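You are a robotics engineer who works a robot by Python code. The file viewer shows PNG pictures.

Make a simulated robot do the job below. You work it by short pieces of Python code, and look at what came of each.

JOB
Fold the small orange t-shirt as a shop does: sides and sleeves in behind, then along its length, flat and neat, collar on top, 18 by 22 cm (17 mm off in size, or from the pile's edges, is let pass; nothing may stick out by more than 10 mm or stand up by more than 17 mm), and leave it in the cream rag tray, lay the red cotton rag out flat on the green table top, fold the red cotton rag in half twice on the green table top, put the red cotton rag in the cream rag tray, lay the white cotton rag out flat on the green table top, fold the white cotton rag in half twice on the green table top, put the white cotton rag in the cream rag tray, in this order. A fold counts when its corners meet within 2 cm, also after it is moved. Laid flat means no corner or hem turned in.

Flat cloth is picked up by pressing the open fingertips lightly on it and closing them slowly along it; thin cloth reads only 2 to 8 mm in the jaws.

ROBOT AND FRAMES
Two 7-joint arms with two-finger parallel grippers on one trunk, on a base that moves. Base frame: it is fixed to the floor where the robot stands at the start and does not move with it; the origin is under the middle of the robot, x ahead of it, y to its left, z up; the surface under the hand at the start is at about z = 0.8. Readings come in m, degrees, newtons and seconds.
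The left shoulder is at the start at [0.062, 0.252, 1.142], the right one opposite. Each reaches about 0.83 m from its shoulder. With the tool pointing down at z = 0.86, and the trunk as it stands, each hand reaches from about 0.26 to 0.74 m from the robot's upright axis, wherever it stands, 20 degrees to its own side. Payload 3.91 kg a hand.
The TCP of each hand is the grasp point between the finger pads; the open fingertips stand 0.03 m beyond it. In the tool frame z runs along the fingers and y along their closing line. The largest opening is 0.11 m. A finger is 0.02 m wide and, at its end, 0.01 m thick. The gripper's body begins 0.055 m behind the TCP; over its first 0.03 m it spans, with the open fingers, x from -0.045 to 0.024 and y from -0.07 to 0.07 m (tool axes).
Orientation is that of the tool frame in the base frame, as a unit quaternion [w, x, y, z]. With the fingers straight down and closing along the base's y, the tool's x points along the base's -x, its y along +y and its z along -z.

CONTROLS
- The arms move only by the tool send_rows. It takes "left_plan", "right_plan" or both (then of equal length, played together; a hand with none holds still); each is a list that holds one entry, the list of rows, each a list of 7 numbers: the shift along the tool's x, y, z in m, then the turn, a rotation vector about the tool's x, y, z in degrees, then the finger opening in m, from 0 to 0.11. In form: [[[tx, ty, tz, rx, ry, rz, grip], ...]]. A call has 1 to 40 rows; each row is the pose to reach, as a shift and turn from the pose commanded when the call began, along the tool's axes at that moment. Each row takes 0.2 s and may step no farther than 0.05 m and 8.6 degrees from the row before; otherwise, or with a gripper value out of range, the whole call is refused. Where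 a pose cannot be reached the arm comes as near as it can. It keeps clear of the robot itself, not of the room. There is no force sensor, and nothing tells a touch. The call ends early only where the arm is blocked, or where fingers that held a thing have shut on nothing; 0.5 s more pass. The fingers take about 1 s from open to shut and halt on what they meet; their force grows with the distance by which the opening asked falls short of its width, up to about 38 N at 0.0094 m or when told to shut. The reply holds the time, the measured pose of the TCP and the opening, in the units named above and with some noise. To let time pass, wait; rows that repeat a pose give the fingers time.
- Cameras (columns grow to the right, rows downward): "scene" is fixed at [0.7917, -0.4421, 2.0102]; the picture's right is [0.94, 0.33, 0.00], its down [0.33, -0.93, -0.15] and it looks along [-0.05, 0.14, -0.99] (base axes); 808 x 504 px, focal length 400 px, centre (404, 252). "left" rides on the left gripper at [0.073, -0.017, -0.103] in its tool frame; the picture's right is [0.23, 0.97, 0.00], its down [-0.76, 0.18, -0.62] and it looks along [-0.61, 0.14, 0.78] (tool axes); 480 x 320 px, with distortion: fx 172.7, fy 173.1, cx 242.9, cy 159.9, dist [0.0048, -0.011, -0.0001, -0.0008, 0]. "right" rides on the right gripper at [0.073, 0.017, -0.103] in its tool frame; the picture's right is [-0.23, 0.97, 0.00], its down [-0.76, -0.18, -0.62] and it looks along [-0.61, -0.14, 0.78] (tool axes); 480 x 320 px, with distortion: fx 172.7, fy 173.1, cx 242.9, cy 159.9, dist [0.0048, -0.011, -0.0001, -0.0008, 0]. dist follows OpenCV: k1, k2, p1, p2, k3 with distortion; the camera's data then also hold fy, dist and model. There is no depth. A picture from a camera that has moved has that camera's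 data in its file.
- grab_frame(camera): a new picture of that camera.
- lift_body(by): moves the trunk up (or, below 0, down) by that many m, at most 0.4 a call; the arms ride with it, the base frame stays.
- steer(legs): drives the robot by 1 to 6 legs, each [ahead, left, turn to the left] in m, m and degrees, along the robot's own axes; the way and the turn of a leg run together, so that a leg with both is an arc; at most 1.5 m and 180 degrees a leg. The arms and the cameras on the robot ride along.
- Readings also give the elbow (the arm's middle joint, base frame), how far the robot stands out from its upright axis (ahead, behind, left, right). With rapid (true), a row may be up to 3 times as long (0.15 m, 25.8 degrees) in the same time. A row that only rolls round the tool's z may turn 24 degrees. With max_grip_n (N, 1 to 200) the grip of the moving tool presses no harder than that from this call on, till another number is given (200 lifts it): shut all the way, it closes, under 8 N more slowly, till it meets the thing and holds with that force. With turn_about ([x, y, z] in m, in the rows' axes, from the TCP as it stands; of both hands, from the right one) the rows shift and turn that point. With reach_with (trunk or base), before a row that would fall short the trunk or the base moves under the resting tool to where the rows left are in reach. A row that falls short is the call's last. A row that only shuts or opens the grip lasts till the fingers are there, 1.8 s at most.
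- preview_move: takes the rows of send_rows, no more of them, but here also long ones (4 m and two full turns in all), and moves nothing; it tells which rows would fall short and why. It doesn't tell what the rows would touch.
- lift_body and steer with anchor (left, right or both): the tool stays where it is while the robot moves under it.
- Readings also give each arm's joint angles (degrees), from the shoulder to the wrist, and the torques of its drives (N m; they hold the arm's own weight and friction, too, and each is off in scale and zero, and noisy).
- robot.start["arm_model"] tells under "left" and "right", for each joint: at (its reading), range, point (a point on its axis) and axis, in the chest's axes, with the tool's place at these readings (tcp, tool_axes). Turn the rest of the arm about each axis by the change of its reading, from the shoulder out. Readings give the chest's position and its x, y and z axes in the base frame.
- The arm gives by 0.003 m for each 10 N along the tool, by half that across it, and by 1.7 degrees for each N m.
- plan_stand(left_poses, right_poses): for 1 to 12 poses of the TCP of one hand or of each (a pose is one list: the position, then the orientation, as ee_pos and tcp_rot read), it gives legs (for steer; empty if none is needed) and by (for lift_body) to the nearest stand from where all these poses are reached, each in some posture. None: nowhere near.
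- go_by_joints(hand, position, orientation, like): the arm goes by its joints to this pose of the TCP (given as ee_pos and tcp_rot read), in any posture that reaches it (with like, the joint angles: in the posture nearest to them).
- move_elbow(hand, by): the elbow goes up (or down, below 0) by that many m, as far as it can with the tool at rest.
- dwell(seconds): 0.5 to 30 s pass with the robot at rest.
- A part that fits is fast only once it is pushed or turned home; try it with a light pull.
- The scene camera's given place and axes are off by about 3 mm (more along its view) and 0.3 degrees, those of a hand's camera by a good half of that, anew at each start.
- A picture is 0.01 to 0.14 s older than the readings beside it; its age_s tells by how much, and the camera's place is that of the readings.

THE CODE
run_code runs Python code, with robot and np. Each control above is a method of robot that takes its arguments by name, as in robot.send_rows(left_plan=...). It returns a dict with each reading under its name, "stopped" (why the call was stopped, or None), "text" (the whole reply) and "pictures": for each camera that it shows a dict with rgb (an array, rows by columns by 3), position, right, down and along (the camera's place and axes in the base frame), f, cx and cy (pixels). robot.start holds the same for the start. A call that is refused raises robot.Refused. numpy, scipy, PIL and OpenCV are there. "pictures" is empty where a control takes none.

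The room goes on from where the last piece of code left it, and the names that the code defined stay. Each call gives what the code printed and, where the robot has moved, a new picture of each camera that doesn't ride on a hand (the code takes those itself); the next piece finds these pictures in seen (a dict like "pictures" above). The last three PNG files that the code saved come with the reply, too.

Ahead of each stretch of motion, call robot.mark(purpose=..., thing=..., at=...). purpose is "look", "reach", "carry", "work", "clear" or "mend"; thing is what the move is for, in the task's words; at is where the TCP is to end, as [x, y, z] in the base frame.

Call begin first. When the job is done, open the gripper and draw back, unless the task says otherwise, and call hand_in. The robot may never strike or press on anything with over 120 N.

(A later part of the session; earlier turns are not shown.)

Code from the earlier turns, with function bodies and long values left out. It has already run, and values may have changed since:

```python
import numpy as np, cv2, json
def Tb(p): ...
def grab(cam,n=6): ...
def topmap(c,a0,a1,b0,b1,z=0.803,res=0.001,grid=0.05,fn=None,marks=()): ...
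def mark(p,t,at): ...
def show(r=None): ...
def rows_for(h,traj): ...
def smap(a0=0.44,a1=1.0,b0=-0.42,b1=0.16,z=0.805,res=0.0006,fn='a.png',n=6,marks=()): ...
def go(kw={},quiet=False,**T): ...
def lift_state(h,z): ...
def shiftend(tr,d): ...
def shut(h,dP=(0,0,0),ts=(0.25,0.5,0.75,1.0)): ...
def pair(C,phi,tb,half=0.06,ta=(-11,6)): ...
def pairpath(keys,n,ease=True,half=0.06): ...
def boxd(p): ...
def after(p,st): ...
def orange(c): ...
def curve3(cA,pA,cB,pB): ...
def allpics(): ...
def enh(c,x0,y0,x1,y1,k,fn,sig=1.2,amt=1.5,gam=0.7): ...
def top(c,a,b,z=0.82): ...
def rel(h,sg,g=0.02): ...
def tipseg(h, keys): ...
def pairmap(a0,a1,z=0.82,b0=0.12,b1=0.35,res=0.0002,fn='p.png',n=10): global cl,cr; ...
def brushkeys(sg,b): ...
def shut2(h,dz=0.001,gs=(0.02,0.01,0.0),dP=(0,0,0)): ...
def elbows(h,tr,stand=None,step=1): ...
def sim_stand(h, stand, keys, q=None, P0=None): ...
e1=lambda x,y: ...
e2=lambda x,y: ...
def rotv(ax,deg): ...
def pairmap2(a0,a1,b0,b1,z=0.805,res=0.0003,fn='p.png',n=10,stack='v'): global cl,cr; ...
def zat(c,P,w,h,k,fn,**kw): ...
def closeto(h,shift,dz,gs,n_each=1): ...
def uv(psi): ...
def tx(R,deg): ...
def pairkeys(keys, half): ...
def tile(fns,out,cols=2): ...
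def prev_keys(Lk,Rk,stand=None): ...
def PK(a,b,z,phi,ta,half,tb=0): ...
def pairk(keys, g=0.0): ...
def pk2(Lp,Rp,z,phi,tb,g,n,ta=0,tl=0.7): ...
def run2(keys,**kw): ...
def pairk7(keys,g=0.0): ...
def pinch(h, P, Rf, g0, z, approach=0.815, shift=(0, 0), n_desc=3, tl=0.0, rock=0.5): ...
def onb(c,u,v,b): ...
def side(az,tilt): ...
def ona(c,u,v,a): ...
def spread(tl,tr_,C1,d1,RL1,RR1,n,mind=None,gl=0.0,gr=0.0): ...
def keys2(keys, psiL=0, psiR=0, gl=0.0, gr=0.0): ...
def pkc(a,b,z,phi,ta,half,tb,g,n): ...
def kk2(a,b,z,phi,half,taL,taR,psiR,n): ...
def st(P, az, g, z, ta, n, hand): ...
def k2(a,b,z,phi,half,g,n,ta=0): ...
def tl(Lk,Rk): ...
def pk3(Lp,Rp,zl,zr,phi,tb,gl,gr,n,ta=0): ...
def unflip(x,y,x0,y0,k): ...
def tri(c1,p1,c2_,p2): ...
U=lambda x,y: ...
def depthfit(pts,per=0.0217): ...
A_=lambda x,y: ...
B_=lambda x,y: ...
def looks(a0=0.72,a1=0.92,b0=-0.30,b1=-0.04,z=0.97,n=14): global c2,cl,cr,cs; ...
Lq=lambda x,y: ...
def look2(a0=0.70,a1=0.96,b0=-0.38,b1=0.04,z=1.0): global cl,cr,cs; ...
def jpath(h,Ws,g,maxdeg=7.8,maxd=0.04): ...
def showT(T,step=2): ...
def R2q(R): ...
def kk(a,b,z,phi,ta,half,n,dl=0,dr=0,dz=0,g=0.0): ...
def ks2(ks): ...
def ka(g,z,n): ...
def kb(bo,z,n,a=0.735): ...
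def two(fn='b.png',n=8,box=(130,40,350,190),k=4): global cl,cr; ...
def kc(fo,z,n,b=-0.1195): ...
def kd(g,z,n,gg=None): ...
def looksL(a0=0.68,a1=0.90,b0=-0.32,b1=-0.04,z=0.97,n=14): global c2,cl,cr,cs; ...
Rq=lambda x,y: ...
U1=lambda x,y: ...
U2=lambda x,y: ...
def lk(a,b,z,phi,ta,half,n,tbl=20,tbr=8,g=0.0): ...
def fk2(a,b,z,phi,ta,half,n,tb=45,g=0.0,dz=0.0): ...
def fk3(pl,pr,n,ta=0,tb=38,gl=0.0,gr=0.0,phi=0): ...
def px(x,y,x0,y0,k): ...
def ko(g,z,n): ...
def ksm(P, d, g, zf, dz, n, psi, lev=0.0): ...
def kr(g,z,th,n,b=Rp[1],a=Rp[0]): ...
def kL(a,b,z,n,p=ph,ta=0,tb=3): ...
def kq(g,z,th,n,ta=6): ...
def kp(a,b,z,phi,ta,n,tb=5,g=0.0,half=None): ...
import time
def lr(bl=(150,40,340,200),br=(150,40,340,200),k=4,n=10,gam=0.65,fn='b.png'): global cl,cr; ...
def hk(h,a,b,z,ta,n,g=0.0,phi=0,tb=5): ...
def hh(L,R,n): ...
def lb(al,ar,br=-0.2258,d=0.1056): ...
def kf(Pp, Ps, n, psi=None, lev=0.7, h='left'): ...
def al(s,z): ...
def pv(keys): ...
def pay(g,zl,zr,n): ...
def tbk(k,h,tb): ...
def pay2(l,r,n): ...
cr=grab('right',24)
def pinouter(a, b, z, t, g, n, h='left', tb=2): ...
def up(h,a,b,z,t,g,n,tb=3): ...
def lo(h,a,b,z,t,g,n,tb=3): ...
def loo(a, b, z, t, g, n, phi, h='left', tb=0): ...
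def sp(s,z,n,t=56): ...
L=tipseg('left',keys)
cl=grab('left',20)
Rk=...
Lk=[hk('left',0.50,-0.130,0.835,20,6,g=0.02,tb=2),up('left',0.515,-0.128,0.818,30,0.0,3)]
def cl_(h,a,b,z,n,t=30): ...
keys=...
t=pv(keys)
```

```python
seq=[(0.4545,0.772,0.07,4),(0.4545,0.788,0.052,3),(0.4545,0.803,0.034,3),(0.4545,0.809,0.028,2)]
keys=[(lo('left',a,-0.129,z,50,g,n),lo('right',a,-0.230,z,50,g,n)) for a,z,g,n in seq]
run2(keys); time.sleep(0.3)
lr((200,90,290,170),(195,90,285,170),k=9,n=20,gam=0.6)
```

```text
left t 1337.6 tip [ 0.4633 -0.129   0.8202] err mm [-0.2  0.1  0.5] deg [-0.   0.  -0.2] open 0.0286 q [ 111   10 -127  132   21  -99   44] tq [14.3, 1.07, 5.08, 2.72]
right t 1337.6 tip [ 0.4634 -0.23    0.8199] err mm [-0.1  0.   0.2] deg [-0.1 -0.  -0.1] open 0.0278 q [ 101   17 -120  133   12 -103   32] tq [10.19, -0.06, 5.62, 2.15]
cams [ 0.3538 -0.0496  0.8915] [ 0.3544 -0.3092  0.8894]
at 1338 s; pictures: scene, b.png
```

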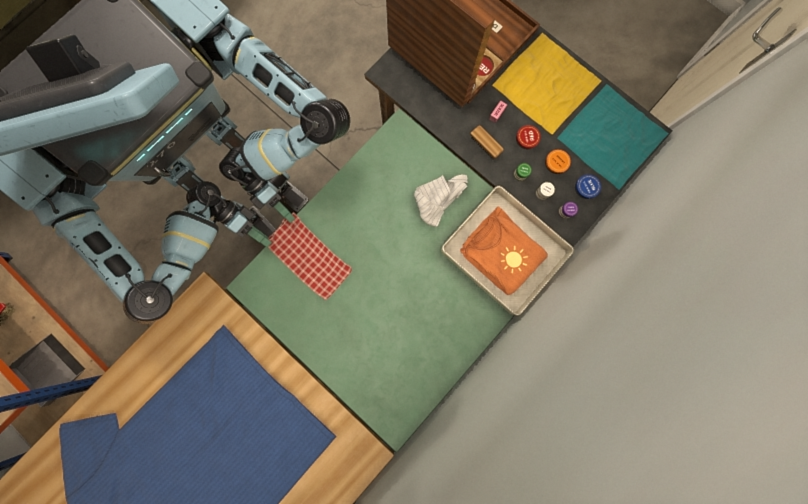

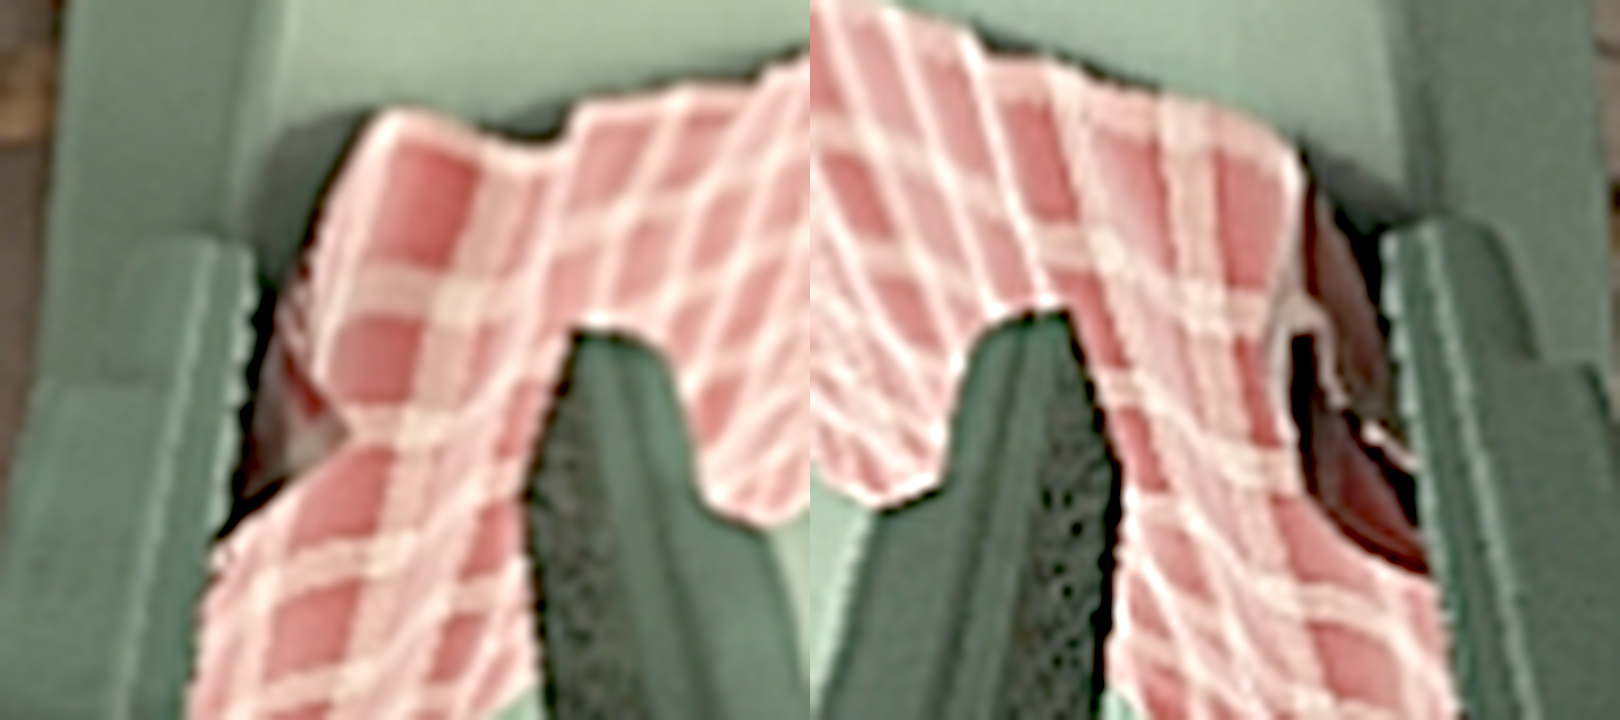

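```python
seq=[(0.4515,0.811,0.021,2),(0.4495,0.812,0.013,3)]
keys=[(lo('left',a,-0.129,z,50,g,n),lo('right',a,-0.230,z,50,g,n)) for a,z,g,n in seq]
run2(keys); time.sleep(0.4)
lr((212,95,277,160),(208,95,273,160),k=12,n=24,gam=0.6)
```

```text
left t 1339.2 tip [ 0.4537 -0.1288  0.8167] err mm [ 0.1  0.3 -0.2] deg [-0.   0.  -0.2] open 0.0125 q [ 110    9 -128  133   20 -101   45] tq [14.81, 0.94, 5.52, 3.35]
right t 1339.2 tip [ 0.4543 -0.2297  0.8167] err mm [ 0.6  0.3 -0.2] deg [-0.1 -0.  -0.1] open 0.0127 q [ 100   17 -120  134   11 -104   33] tq [10.17, -1.24, 5.69, 2.24]
cams [ 0.3444 -0.049   0.8882] [ 0.345  -0.3087  0.8865]
at 1339 s; pictures: scene, b.png
```

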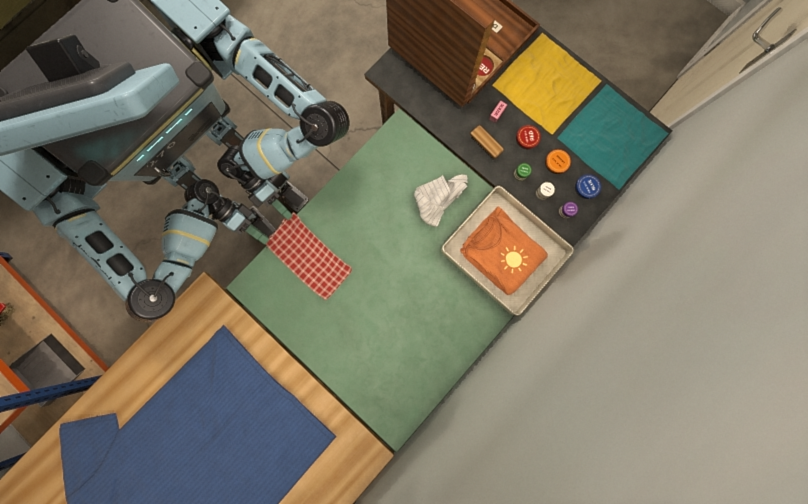

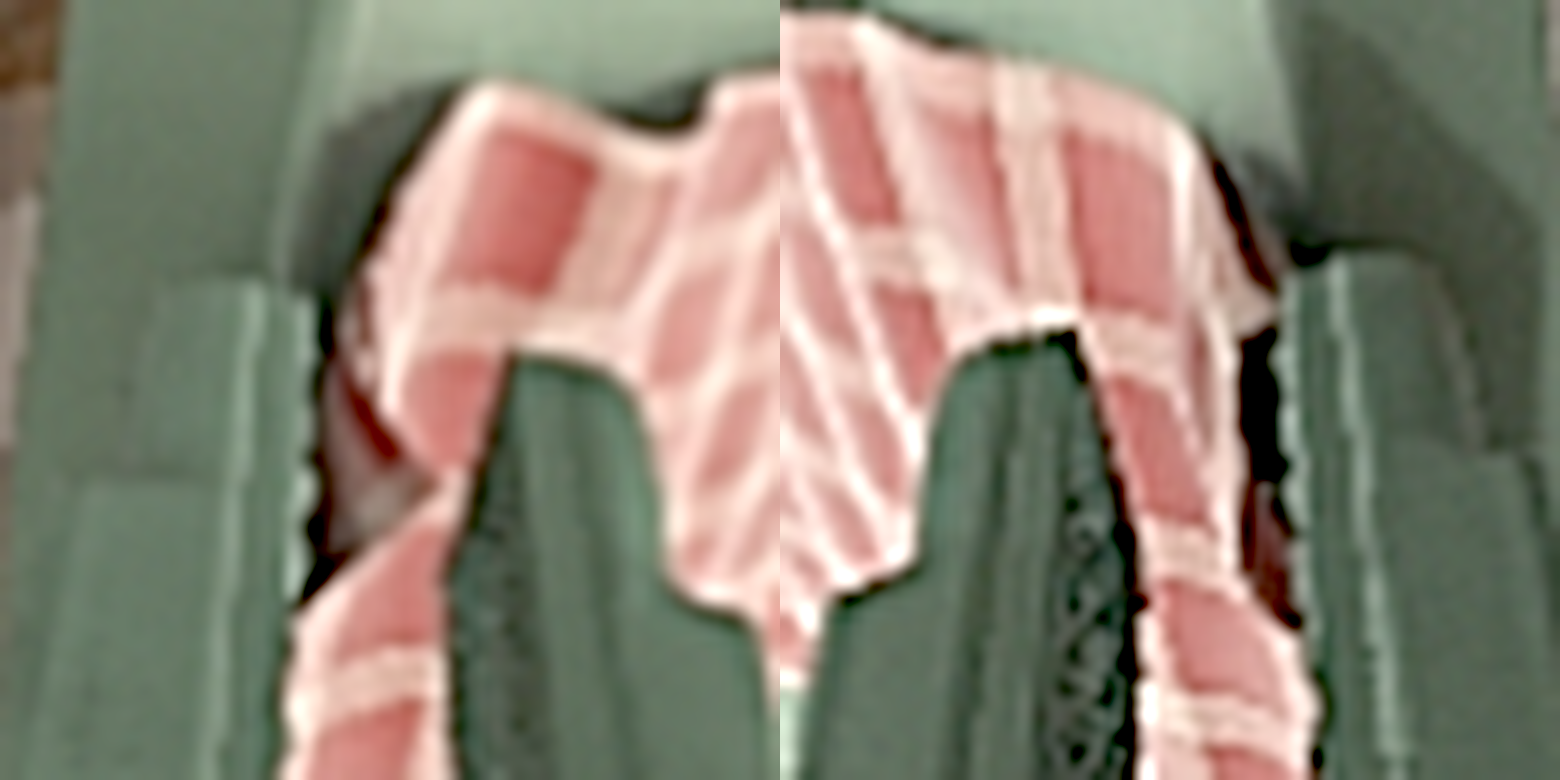

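```python
cs=grab('scene',14); topmap(cs,0.41,0.52,-0.27,-0.08,z=0.815,res=0.0002,grid=0.01,fn='c.png')
for a in (0.44,0.445,0.45,0.455,0.46): print(a,'A',ona(cl,*px(490,85,212,95,12),a).round(4),'Tedge mid',ona(cl,*px(440,490,212,95,12),a).round(4),'crease',ona(cr,*px(1185-780,125,208,95,12),a).round(4))
```

```text
0.44 A [ 0.44   -0.0947  0.8265] Tedge mid [ 0.44   -0.1196  0.8309] crease [ 0.44   -0.2595  0.8215]
0.445 A [ 0.445  -0.0971  0.8233] Tedge mid [ 0.445  -0.1233  0.8279] crease [ 0.445  -0.2569  0.8181]
0.45 A [ 0.45   -0.0995  0.82  ] Tedge mid [ 0.45   -0.127   0.8249] crease [ 0.45   -0.2543  0.8147]
0.455 A [ 0.455  -0.1019  0.8168] Tedge mid [ 0.455  -0.1307  0.8219] crease [ 0.455  -0.2517  0.8113]
0.46 A [ 0.46   -0.1043  0.8136] Tedge mid [ 0.46   -0.1343  0.8189] crease [ 0.46   -0.2492  0.8079]
at 1339 s; pictures: c.png
```

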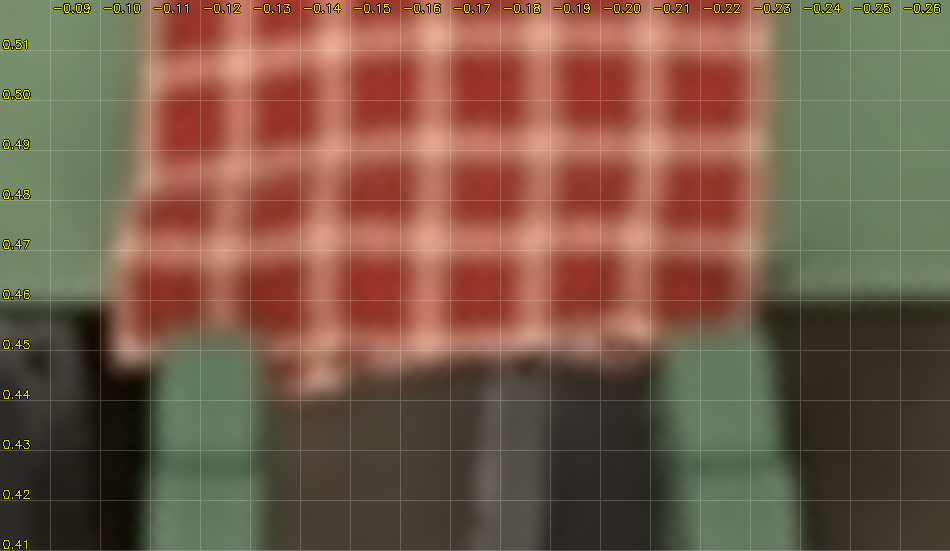

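```python
for sh in (0.0,0.06,0.12):
  for t_,ph in [(65,0),(75,0),(65,20),(75,20),(75,35)]:
    k=[(hk('left',0.455+sh,-0.129,0.80,t_,4,g=0.04,phi=-ph,tb=0),hk('right',0.455+sh,-0.230,0.80,t_,4,g=0.04,phi=ph,tb=0))]
    print(sh,t_,ph,pv(k)[:230].replace('\n',' '))
```

```text
0.0 65 0 every row is in reach
0.0 75 0 left hand would fall short: row 4, 5 (row 4: joint 3, 6 at its end (1 is at the shoulder); short by 0.006 m and 5.0 degrees; another posture of the arm reaches the last pose; with reach_with the robot looks for a place from which 
0.0 65 20 every row is in reach
0.0 75 20 every row is in reach
0.0 75 35 every row is in reach
0.06 65 0 every row is in reach
0.06 75 0 every row is in reach
0.06 65 20 every row is in reach
0.06 75 20 every row is in reach
0.06 75 35 every row is in reach
0.12 65 0 every row is in reach
0.12 75 0 every row is in reach
0.12 65 20 every row is in reach
0.12 75 20 every row is in reach
0.12 75 35 every row is in reach
at 1339 s; pictures: scene
```

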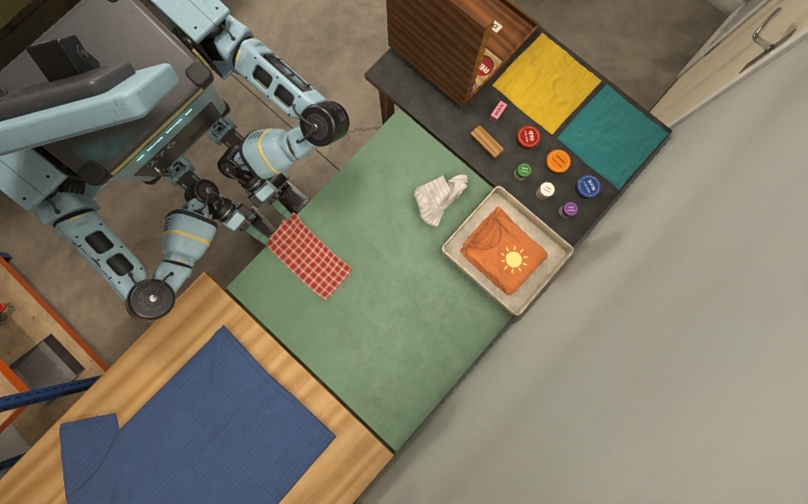

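```python
def lo2(a,z,t,g,n,ph=15,bl=-0.128,br=-0.230):
    out=[]
    for h,b,p in (('left',bl,-ph),('right',br,ph)):
        r=np.radians(t); f=np.array([np.cos(np.radians(p)),np.sin(np.radians(p))]); s=g/2*np.cos(r)
        out.append(hk(h,a+s*f[0],b+s*f[1],z+g/2*np.sin(r),t,n,g=g,phi=p,tb=0))
    return tuple(out)
keys=[lo2(0.440,0.800,54,0.03,2,5),lo2(0.430,0.778,66,0.05,4,12),lo2(0.432,0.772,75,0.055,3),lo2(0.4515,0.772,75,0.055,3),lo2(0.4515,0.796,75,0.034,4),lo2(0.4515,0.813,75,0.02,3),lo2(0.462,0.813,75,0.02,3)]
t=pv(keys); print(t[:300])
if 'every row' in t:
    run2(keys); time.sleep(0.4)
    lr((207,95,282,170),(203,95,278,170),k=11,n=24,gam=0.6)
    cs=grab('scene',10); topmap(cs,0.41,0.52,-0.27,-0.08,z=0.815,res=0.0002,grid=0.01,fn='c.png')
```

```text
every row is in reach
left t 1344.1 tip [ 0.4647 -0.1282  0.8231] err mm [0.2 0.4 0.4] deg [ 0.2 -0.1  0. ] open 0.0202 q [  89   22 -128  128  -31 -103   20] tq [12.6, 0.97, 4.75, 4.96]
right t 1344.1 tip [ 0.4655 -0.2294  0.8227] err mm [ 1.  -0.   0.1] deg [ 0.1  0.2 -0.2] open 0.0202 q [  80   29 -119  129  -38  -96   12] tq [8.01, 0.36, 4.34, 3.9]
cams [ 0.3545 -0.0242  0.8425] [ 0.356  -0.3333  0.8406]
at 1344 s; pictures: scene, b.png, c.png
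```

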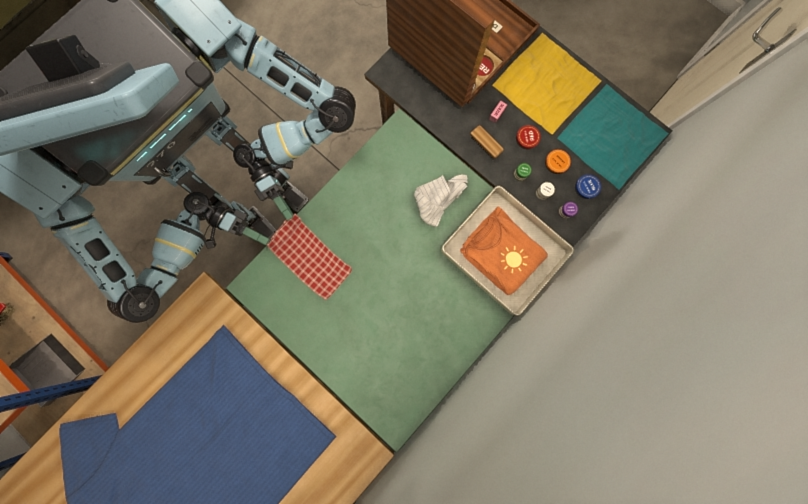

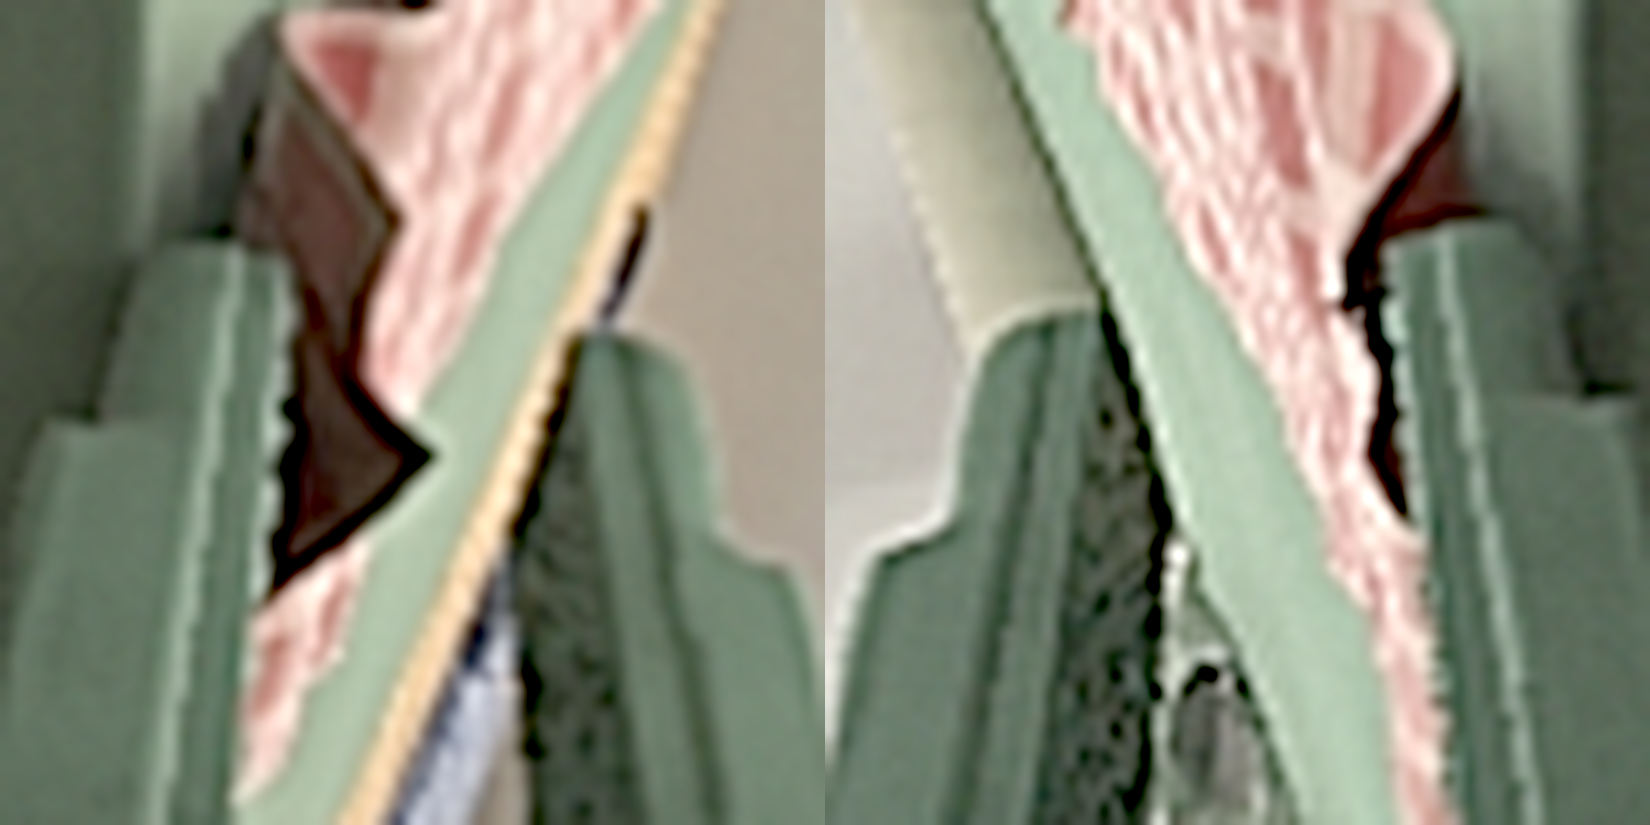

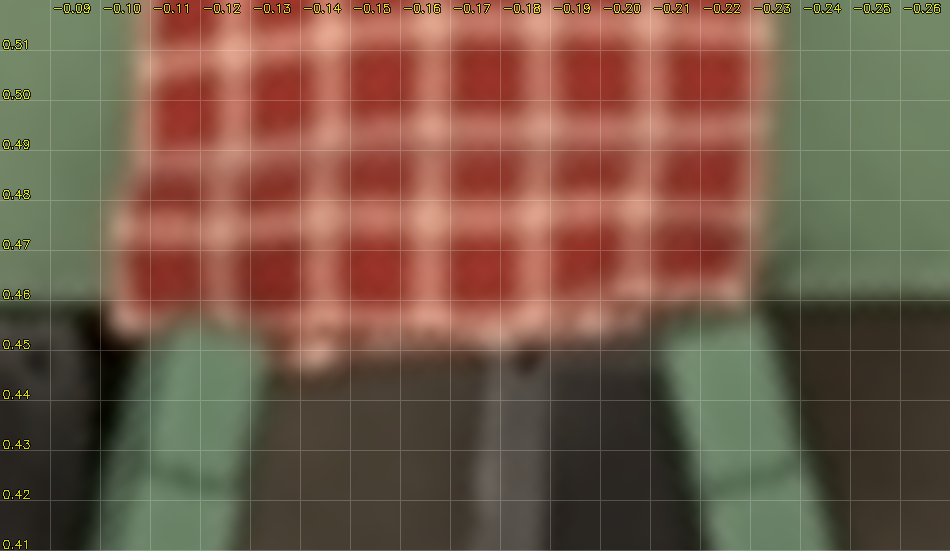

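```python
def up2(a,z,t,g,n,ph=15,bl=-0.130,br=-0.229,da=0):
    out=[]
    for h,b,p,aa in (('left',bl,-ph,a),('right',br,ph,a+da)):
        r=np.radians(t); f=np.array([np.cos(np.radians(p)),np.sin(np.radians(p))]); s=-g/2*np.cos(r)
        out.append(hk(h,aa+s*f[0],b+s*f[1],z-g/2*np.sin(r),t,n,g=g,phi=p,tb=0))
    return tuple(out)
keys=[up2(0.447,0.832,75,0.03,3),up2(0.452,0.826,72,0.066,4),up2(0.494,0.826,72,0.066,4,da=0.003),up2(0.494,0.803,72,0.05,4,da=0.003),up2(0.474,0.803,72,0.05,5),up2(0.474,0.818,73,0.056,2),lo2(0.4515,0.766,75,0.056,2)]
t=pv(keys); print(t[:300])
if 'every row' in t:
    run2(keys); time.sleep(0.4)
    lr((197,85,292,180),(193,85,288,180),k=9,n=24,gam=0.6)
    cs=grab('scene',10); topmap(cs,0.41,0.52,-0.27,-0.08,z=0.803,res=0.0002,grid=0.01,fn='c.png')
```

```text
every row is in reach
left t 1349.2 tip [ 0.458  -0.129   0.7931] err mm [-0.5  0.7  0.1] deg [0.1 0.2 0.3] open 0.0559 q [  74   28 -117  124  -41  -94   12] tq [10.66, 0.59, 4.03, 5.8]
right t 1349.2 tip [ 0.4593 -0.2285  0.7935] err mm [ 0.9 -0.4  0.5] deg [ 0.1  0.1 -0. ] open 0.0557 q [  74   30 -117  124  -42  -92   12] tq [7.14, -0.16, 4.03, 3.91]
cams [ 0.3475 -0.0252  0.8129] [ 0.3502 -0.3328  0.8114]
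at 1349 s; pictures: scene, b.png, c.png
```

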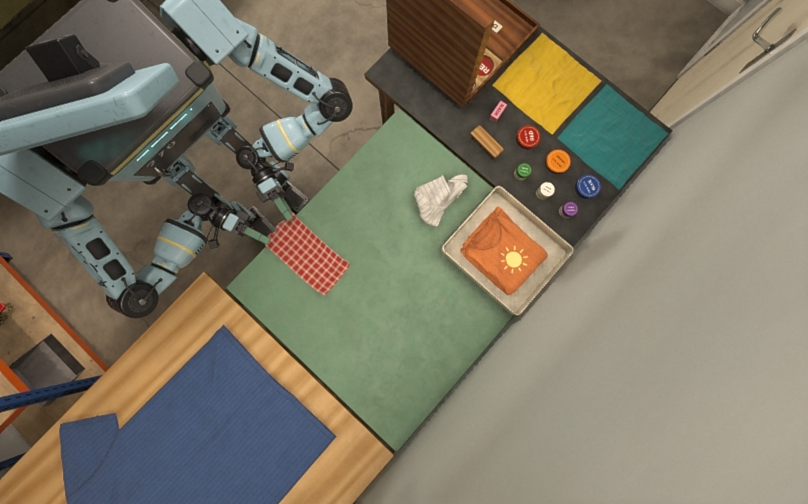

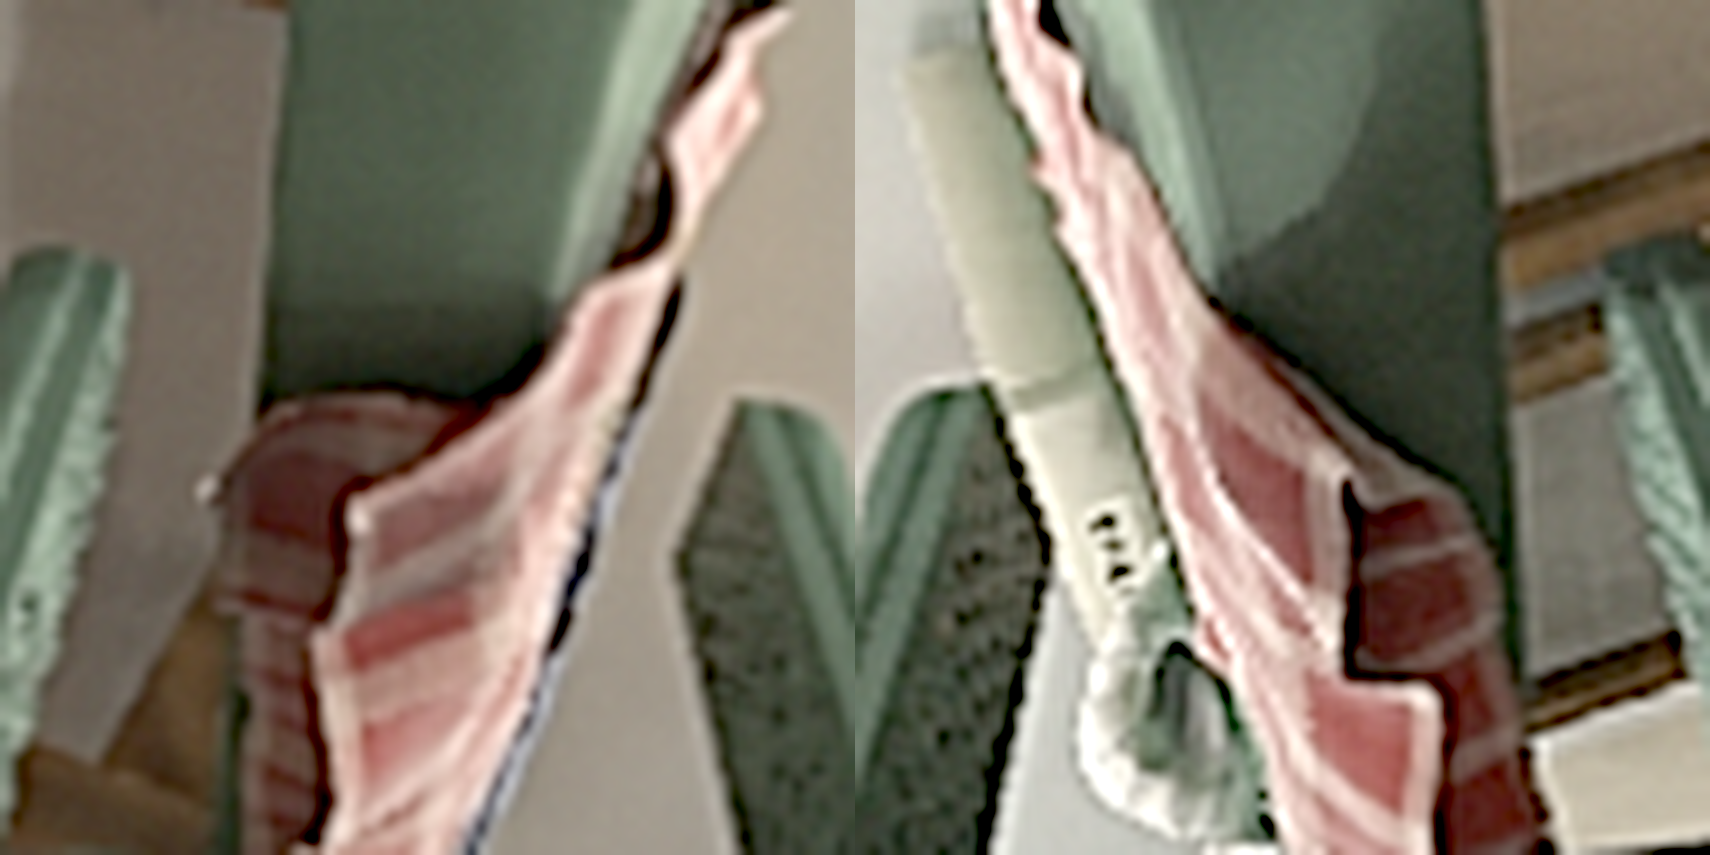

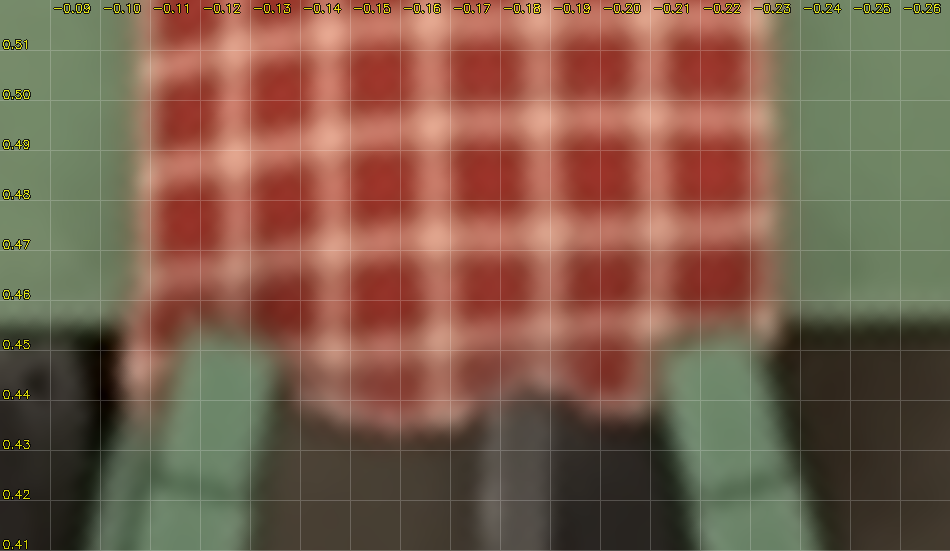

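```python
for nm,p in dict(Btip=(208,490),hem=(270,410),low=(222,600),A=(355,515)).items(): print(nm,[onb(cl,*px(*p,197,85,9),b).round(4).tolist() for b in(-0.112,-0.122,-0.132,-0.15)])
keys=[lo2(0.470,0.762,75,0.062,3),lo2(0.470,0.7745,75,0.052,3),lo2(0.4515,0.7755,75,0.05,5),lo2(0.449,0.790,75,0.038,4),lo2(0.448,0.803,75,0.026,3)]
t=pv(keys); print(t[:300])
if 'every row' in t:
    run2(keys); time.sleep(0.4)
    lr((207,95,282,170),(203,95,278,170),k=11,n=24,gam=0.55)
```

```text
Btip [[0.4246, -0.112, 0.7842], [0.4335, -0.122, 0.7809], [0.4424, -0.132, 0.7776], [0.4583, -0.15, 0.7716]]
hem [[0.4348, -0.112, 0.7851], [0.4449, -0.122, 0.7819], [0.4549, -0.132, 0.7787], [0.473, -0.15, 0.773]]
low [[0.4152, -0.112, 0.7893], [0.423, -0.122, 0.7866], [0.4308, -0.132, 0.7839], [0.4448, -0.15, 0.779]]
A [[0.4273, -0.112, 0.7951], [0.4365, -0.122, 0.7931], [0.4457, -0.132, 0.791], [0.4622, -0.15, 0.7874]]
every row is in reach
left t 1353.2 tip [ 0.451  -0.1283  0.8154] err mm [-0.2  0.5 -0.1] deg [-0.   0.2  0.1] open 0.0257 q [  76   28 -117  128  -40  -97   10] tq [10.88, 0.57, 4.36, 6.03]
right t 1353.2 tip [ 0.4521 -0.2288  0.8152] err mm [ 0.9  0.3 -0.2] deg [0.  0.2 0.1] open 0.0264 q [  75   30 -117  129  -41  -95   10] tq [7.34, 0.93, 4.22, 4.06]
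cams [ 0.3408 -0.0242  0.8351] [ 0.3435 -0.3335  0.8332]
at 1353 s; pictures: scene, b.png
```

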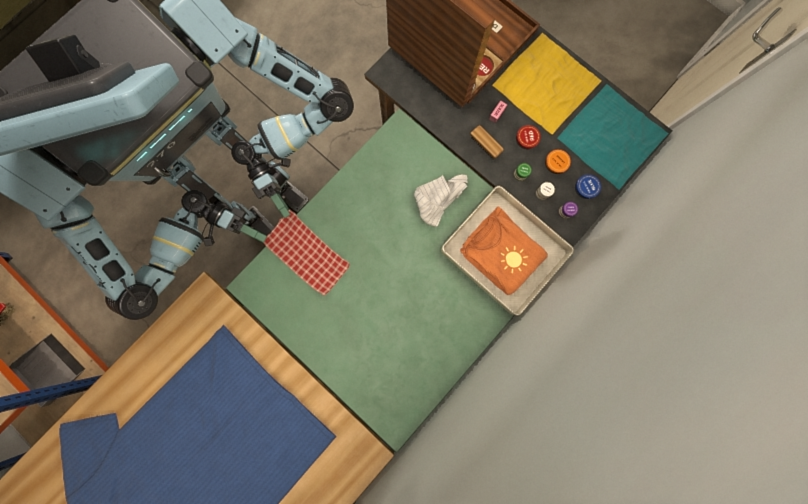

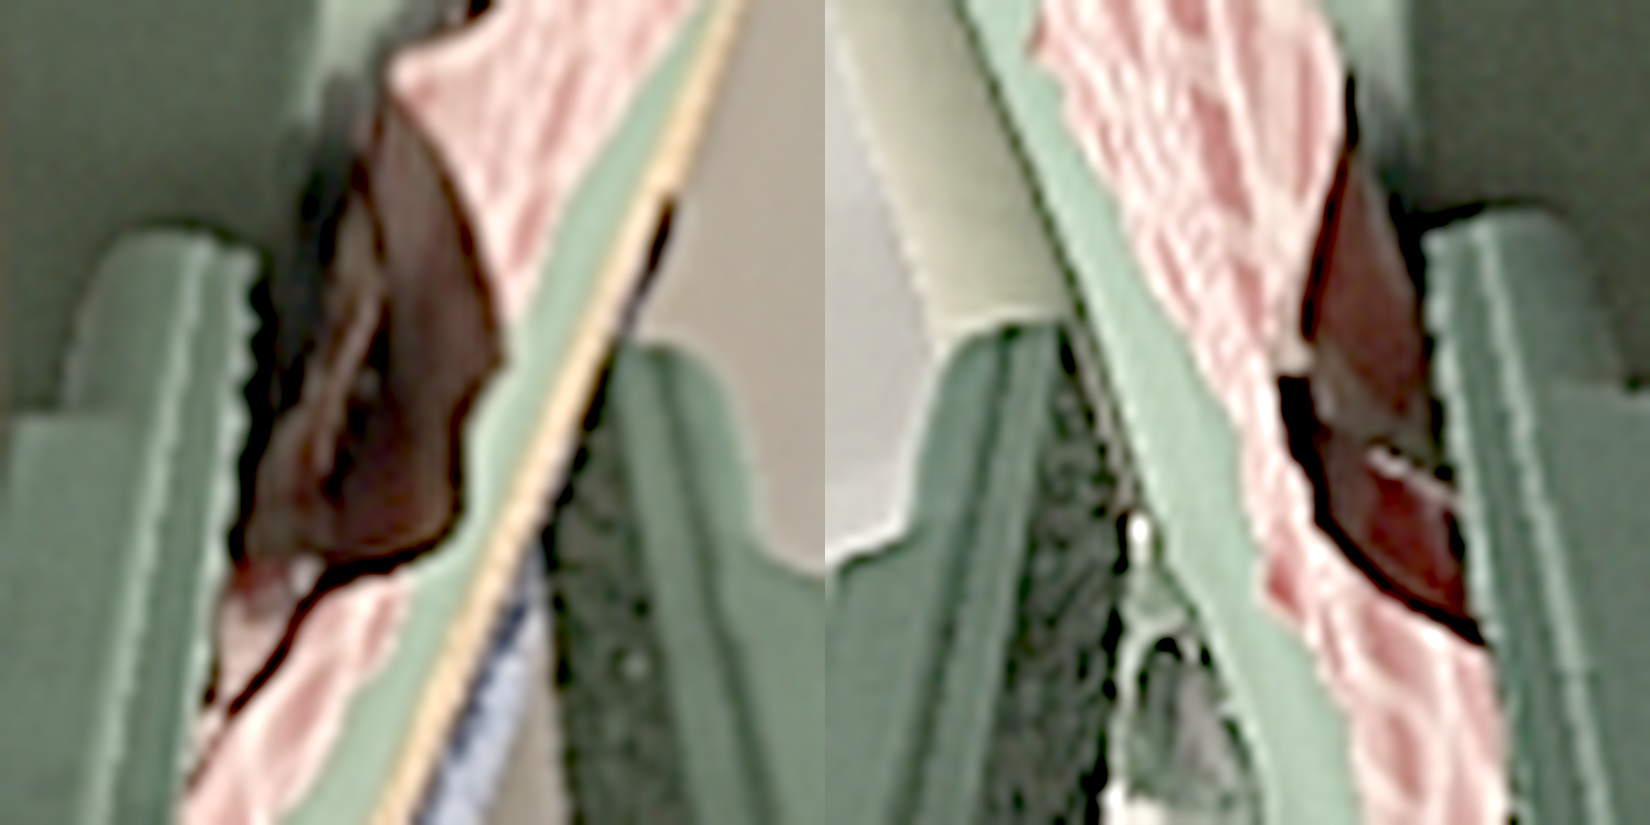

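```python
cs=grab('scene',10); topmap(cs,0.41,0.52,-0.27,-0.08,z=0.815,res=0.00025,grid=0.01,fn='c0.png')
keys=[lo2(0.449,0.804,75,0.014,3),lo2(0.450,0.806,75.5,0.004,3),lo2(0.450,0.807,75,0.0,3),lo2(0.450,0.807,74.5,0.0,3)]
run2(keys); time.sleep(0.4)
lr((212,95,277,160),(208,95,273,160),k=12,n=24,gam=0.55)
cs=grab('scene',10); topmap(cs,0.41,0.52,-0.27,-0.08,z=0.81,res=0.00025,grid=0.01,fn='c1.png'); tile(['c0.png','c1.png'],'c.png',cols=1)
```

```text
left t 1356.0 tip [ 0.4496 -0.1273  0.8078] err mm [-0.4  0.6  0.8] deg [0.3 0.1 0. ] open 0.0022 q [  75   28 -117  128  -40  -96   10] tq [10.72, 0.39, 4.38, 6.09]
right t 1356.0 tip [ 0.4503 -0.2299  0.8066] err mm [ 0.3  0.1 -0.3] deg [-0.1  0.1  0.1] open 0.0019 q [  74   30 -117  128  -42  -94   10] tq [7.63, -0.06, 4.41, 4.02]
cams [ 0.3398 -0.0233  0.829 ] [ 0.3418 -0.3344  0.8258]
at 1356 s; pictures: scene, b.png, c.png
```

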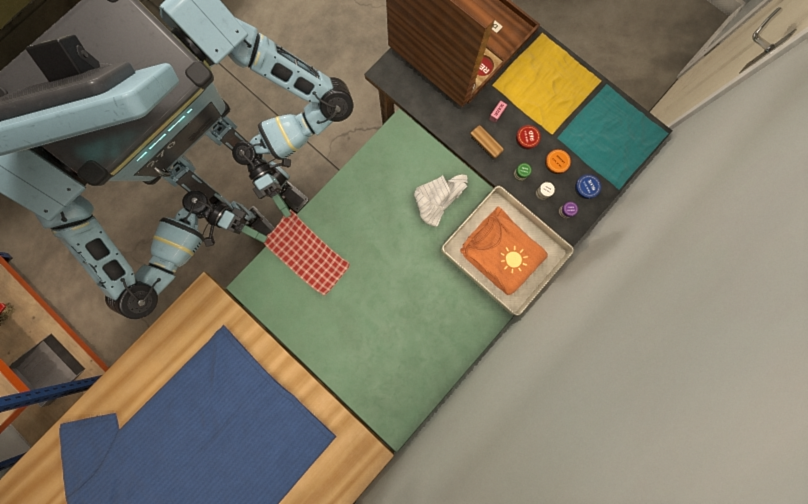

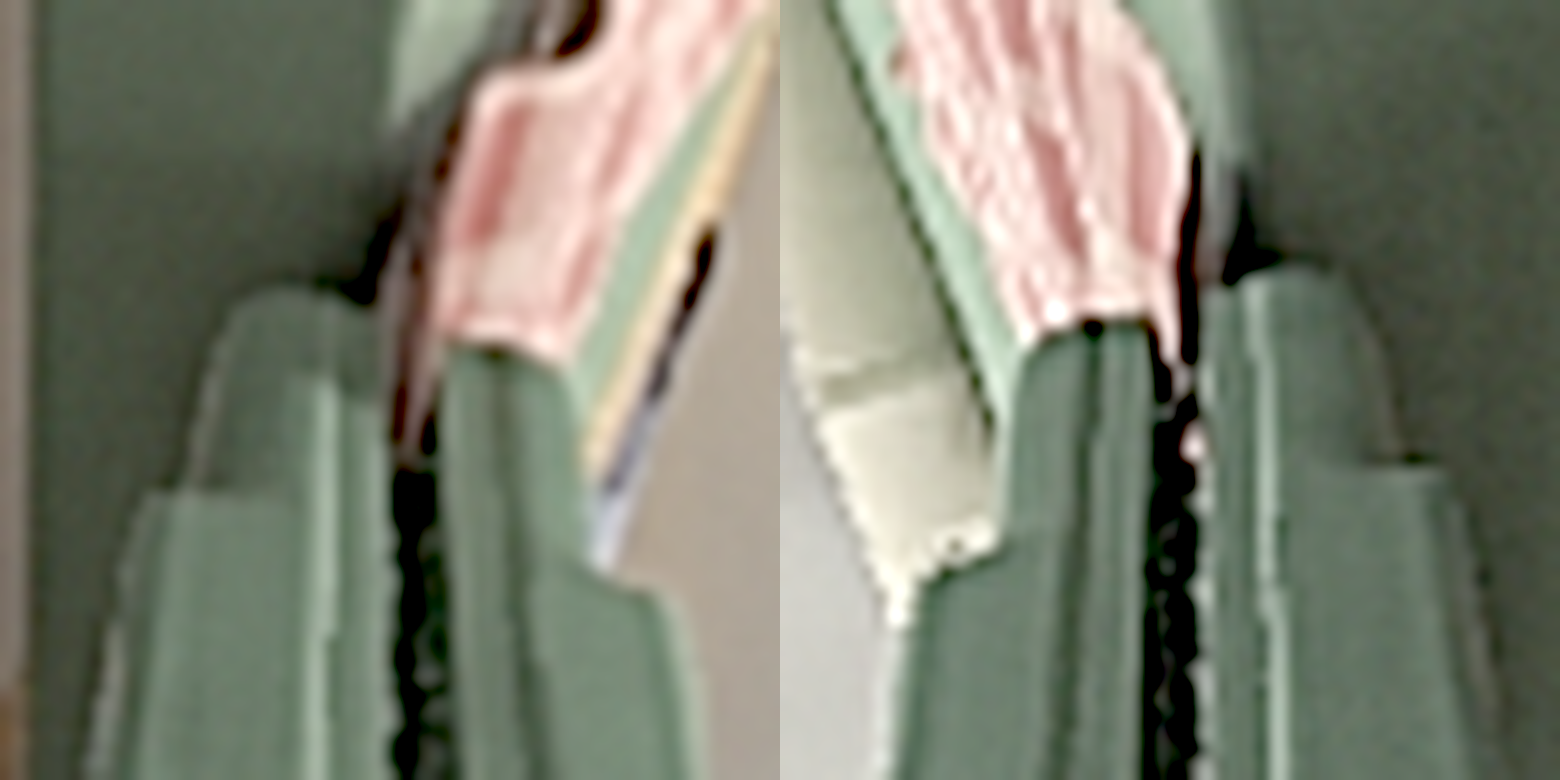

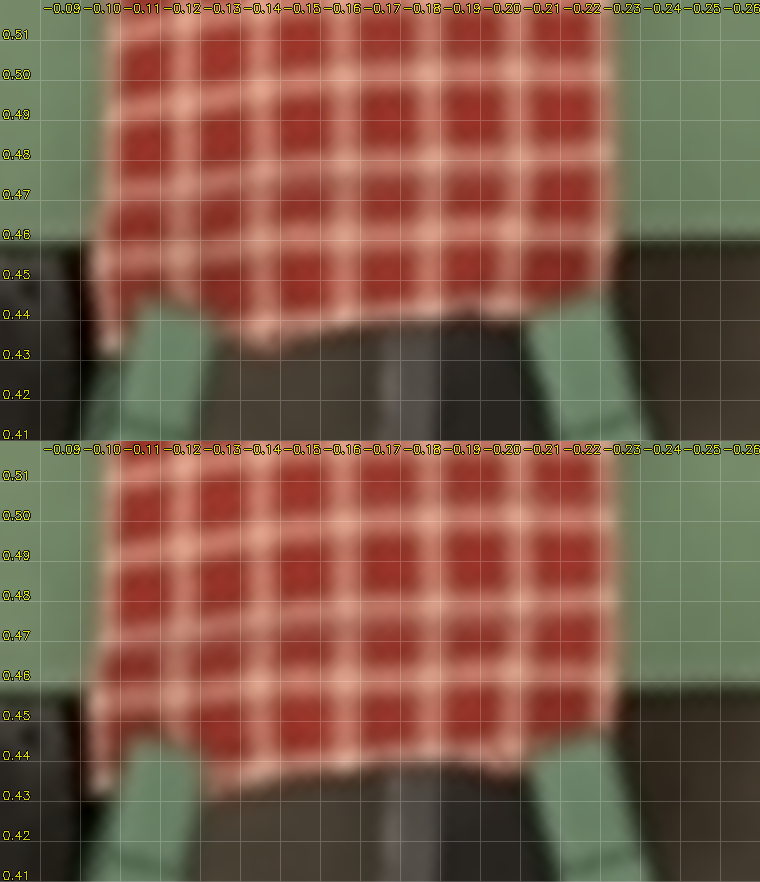

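```python
R0l=hk('left',0,0,0,75,1,phi=-15,tb=0)[1]; R0r=hk('right',0,0,0,75,1,phi=15,tb=0)[1]
def fp(a,b,z,pitch,n,g=0.0,half=0.0508,da=0.0):
    T=rotv(np.array([0,-1.,0]),pitch-75)
    return ((np.array([a+da,b+half,z]),T@R0l,g,n),(np.array([a-da,b-half,z]),T@R0r,g,n))
print(fp(0,0,0,30,1)[0][1][:,2])
mark('work','red cotton rag: second fold',(0.49,-0.179,1.10))
keys=[fp(0.455,-0.179,0.83,72,3),fp(0.49,-0.179,0.90,58,5),fp(0.53,-0.179,0.99,42,5),fp(0.535,-0.179,1.075,30,5),fp(0.505,-0.179,1.078,26,3)]
t=pv(keys); print(t[:300])
if 'every row' in t:
    run2(keys); time.sleep(2.5)
    lr((160,20,300,170),(190,20,330,170),k=5,n=10,gam=0.55)
    cs=grab('scene',8); topmap(cs,0.44,0.60,-0.27,-0.08,z=0.83,res=0.0003,grid=0.02,fn='c.png')
```

```text
[ 0.4662 -0.2492 -0.8489]
every row is in reach
left t 1360.7 tip [ 0.5049 -0.1284  1.0786] err mm [-0.1 -0.2  0.6] deg [ 0.  -0.1 -0.2] open 0.0022 q [ 114   28  -63  125   77 -100   -5] tq [16.26, 0.58, 6.87, -1.18]
right t 1360.7 tip [ 0.5058 -0.2303  1.0778] err mm [ 0.7 -0.6 -0.3] deg [ 0.1 -0.3  0.3] open 0.0019 q [ 112   29  -62  127   77 -100   -6] tq [12.25, -0.44, 7.35, -1.53]
cams [ 0.4476 -0.024   1.1739] [ 0.4478 -0.3347  1.1721]
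at 1362 s; pictures: scene, b.png, c.png
```

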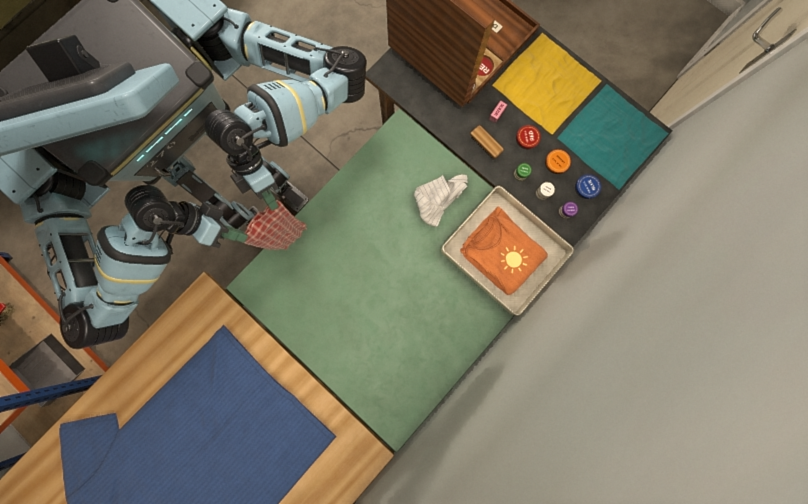

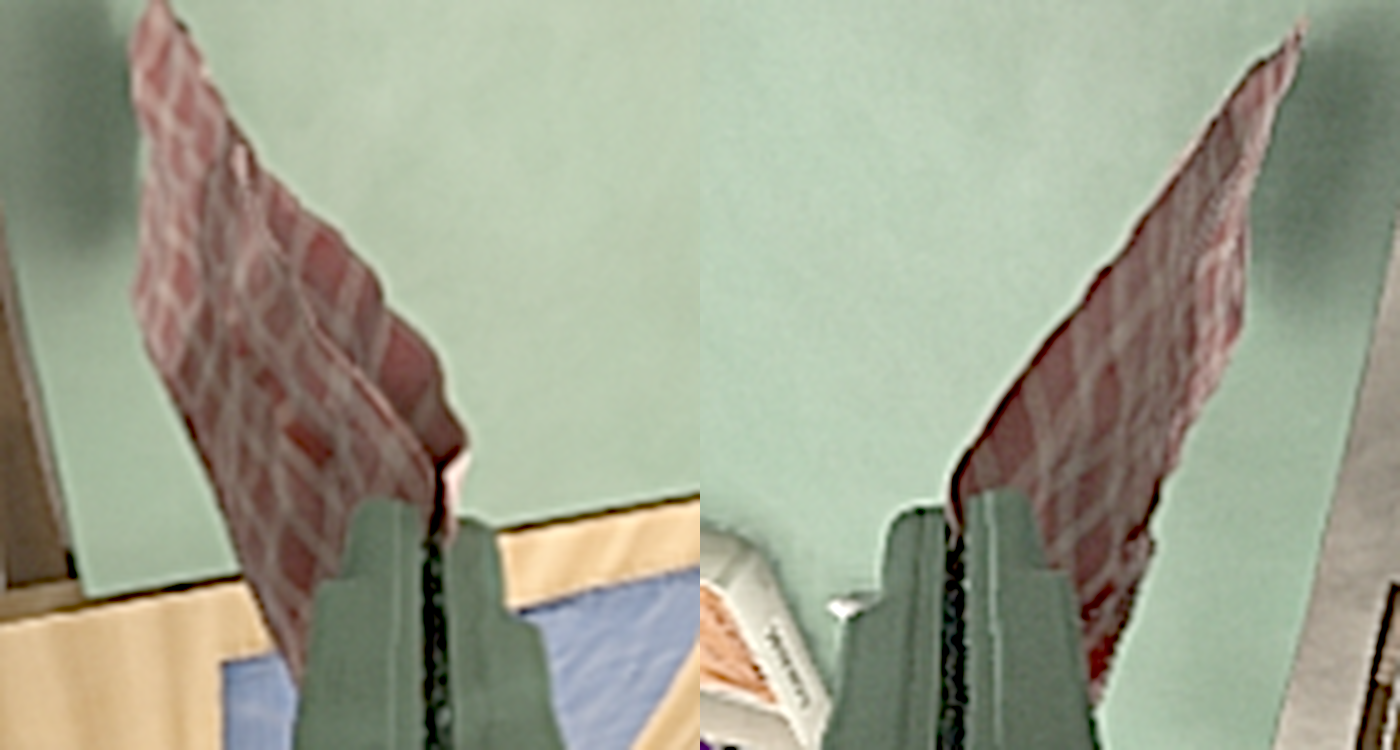

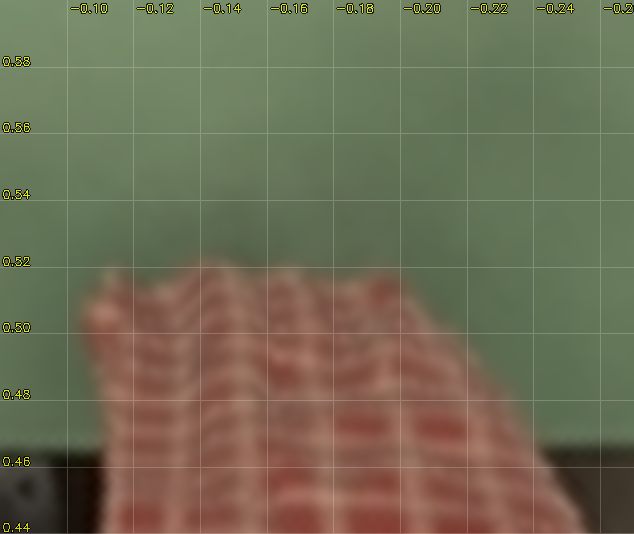

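```python
import inspect
show()
```

```text
t 1360.7 stopped None base [ 0.066 -0.173 -0.3  ] chest [ 0.11  -0.174  1.156]
  left [ 0.4927 -0.1209  1.105 ] z [ 0.41 -0.25 -0.88] x [ 0.17  0.97 -0.19] open 0.0022 q [113.7, 27.9, -63.0, 125.4, 77.4, -99.8, -4.8] elb [0.44 0.21 1.15]
  right [ 0.4932 -0.2379  1.1039] z [ 0.42  0.25 -0.87] x [ 0.18 -0.96 -0.2 ] open 0.0019 q [112.3, 29.3, -61.7, 126.7, 76.6, -100.0, -6.3] elb [ 0.43 -0.57  1.14]
at 1362 s; pictures: none, as the robot has not moved
```

```python
c=smap(0.40,0.85,-0.42,0.05,0.805,0.0006,'a.png')
cl=grab('left',6); cr=grab('right',6)
enh(cl,0,0,480,320,2,'l.png',gam=0.7); enh(cr,0,0,480,320,2,'r.png',gam=0.7); tile(['l.png','r.png'],'b.png')
import os
os.remove('l.png'); os.remove('r.png')
```

```text
Traceback (most recent call last):
  File "code534", line 5, in <module>
    os.remove('l.png'); os.remove('r.png')
    ~~~~~~~~~^^^^^^^^^
FileNotFoundError: [Errno 2] No such file or directory: 'l.png'
at 1362 s; pictures: a.png, b.png
```

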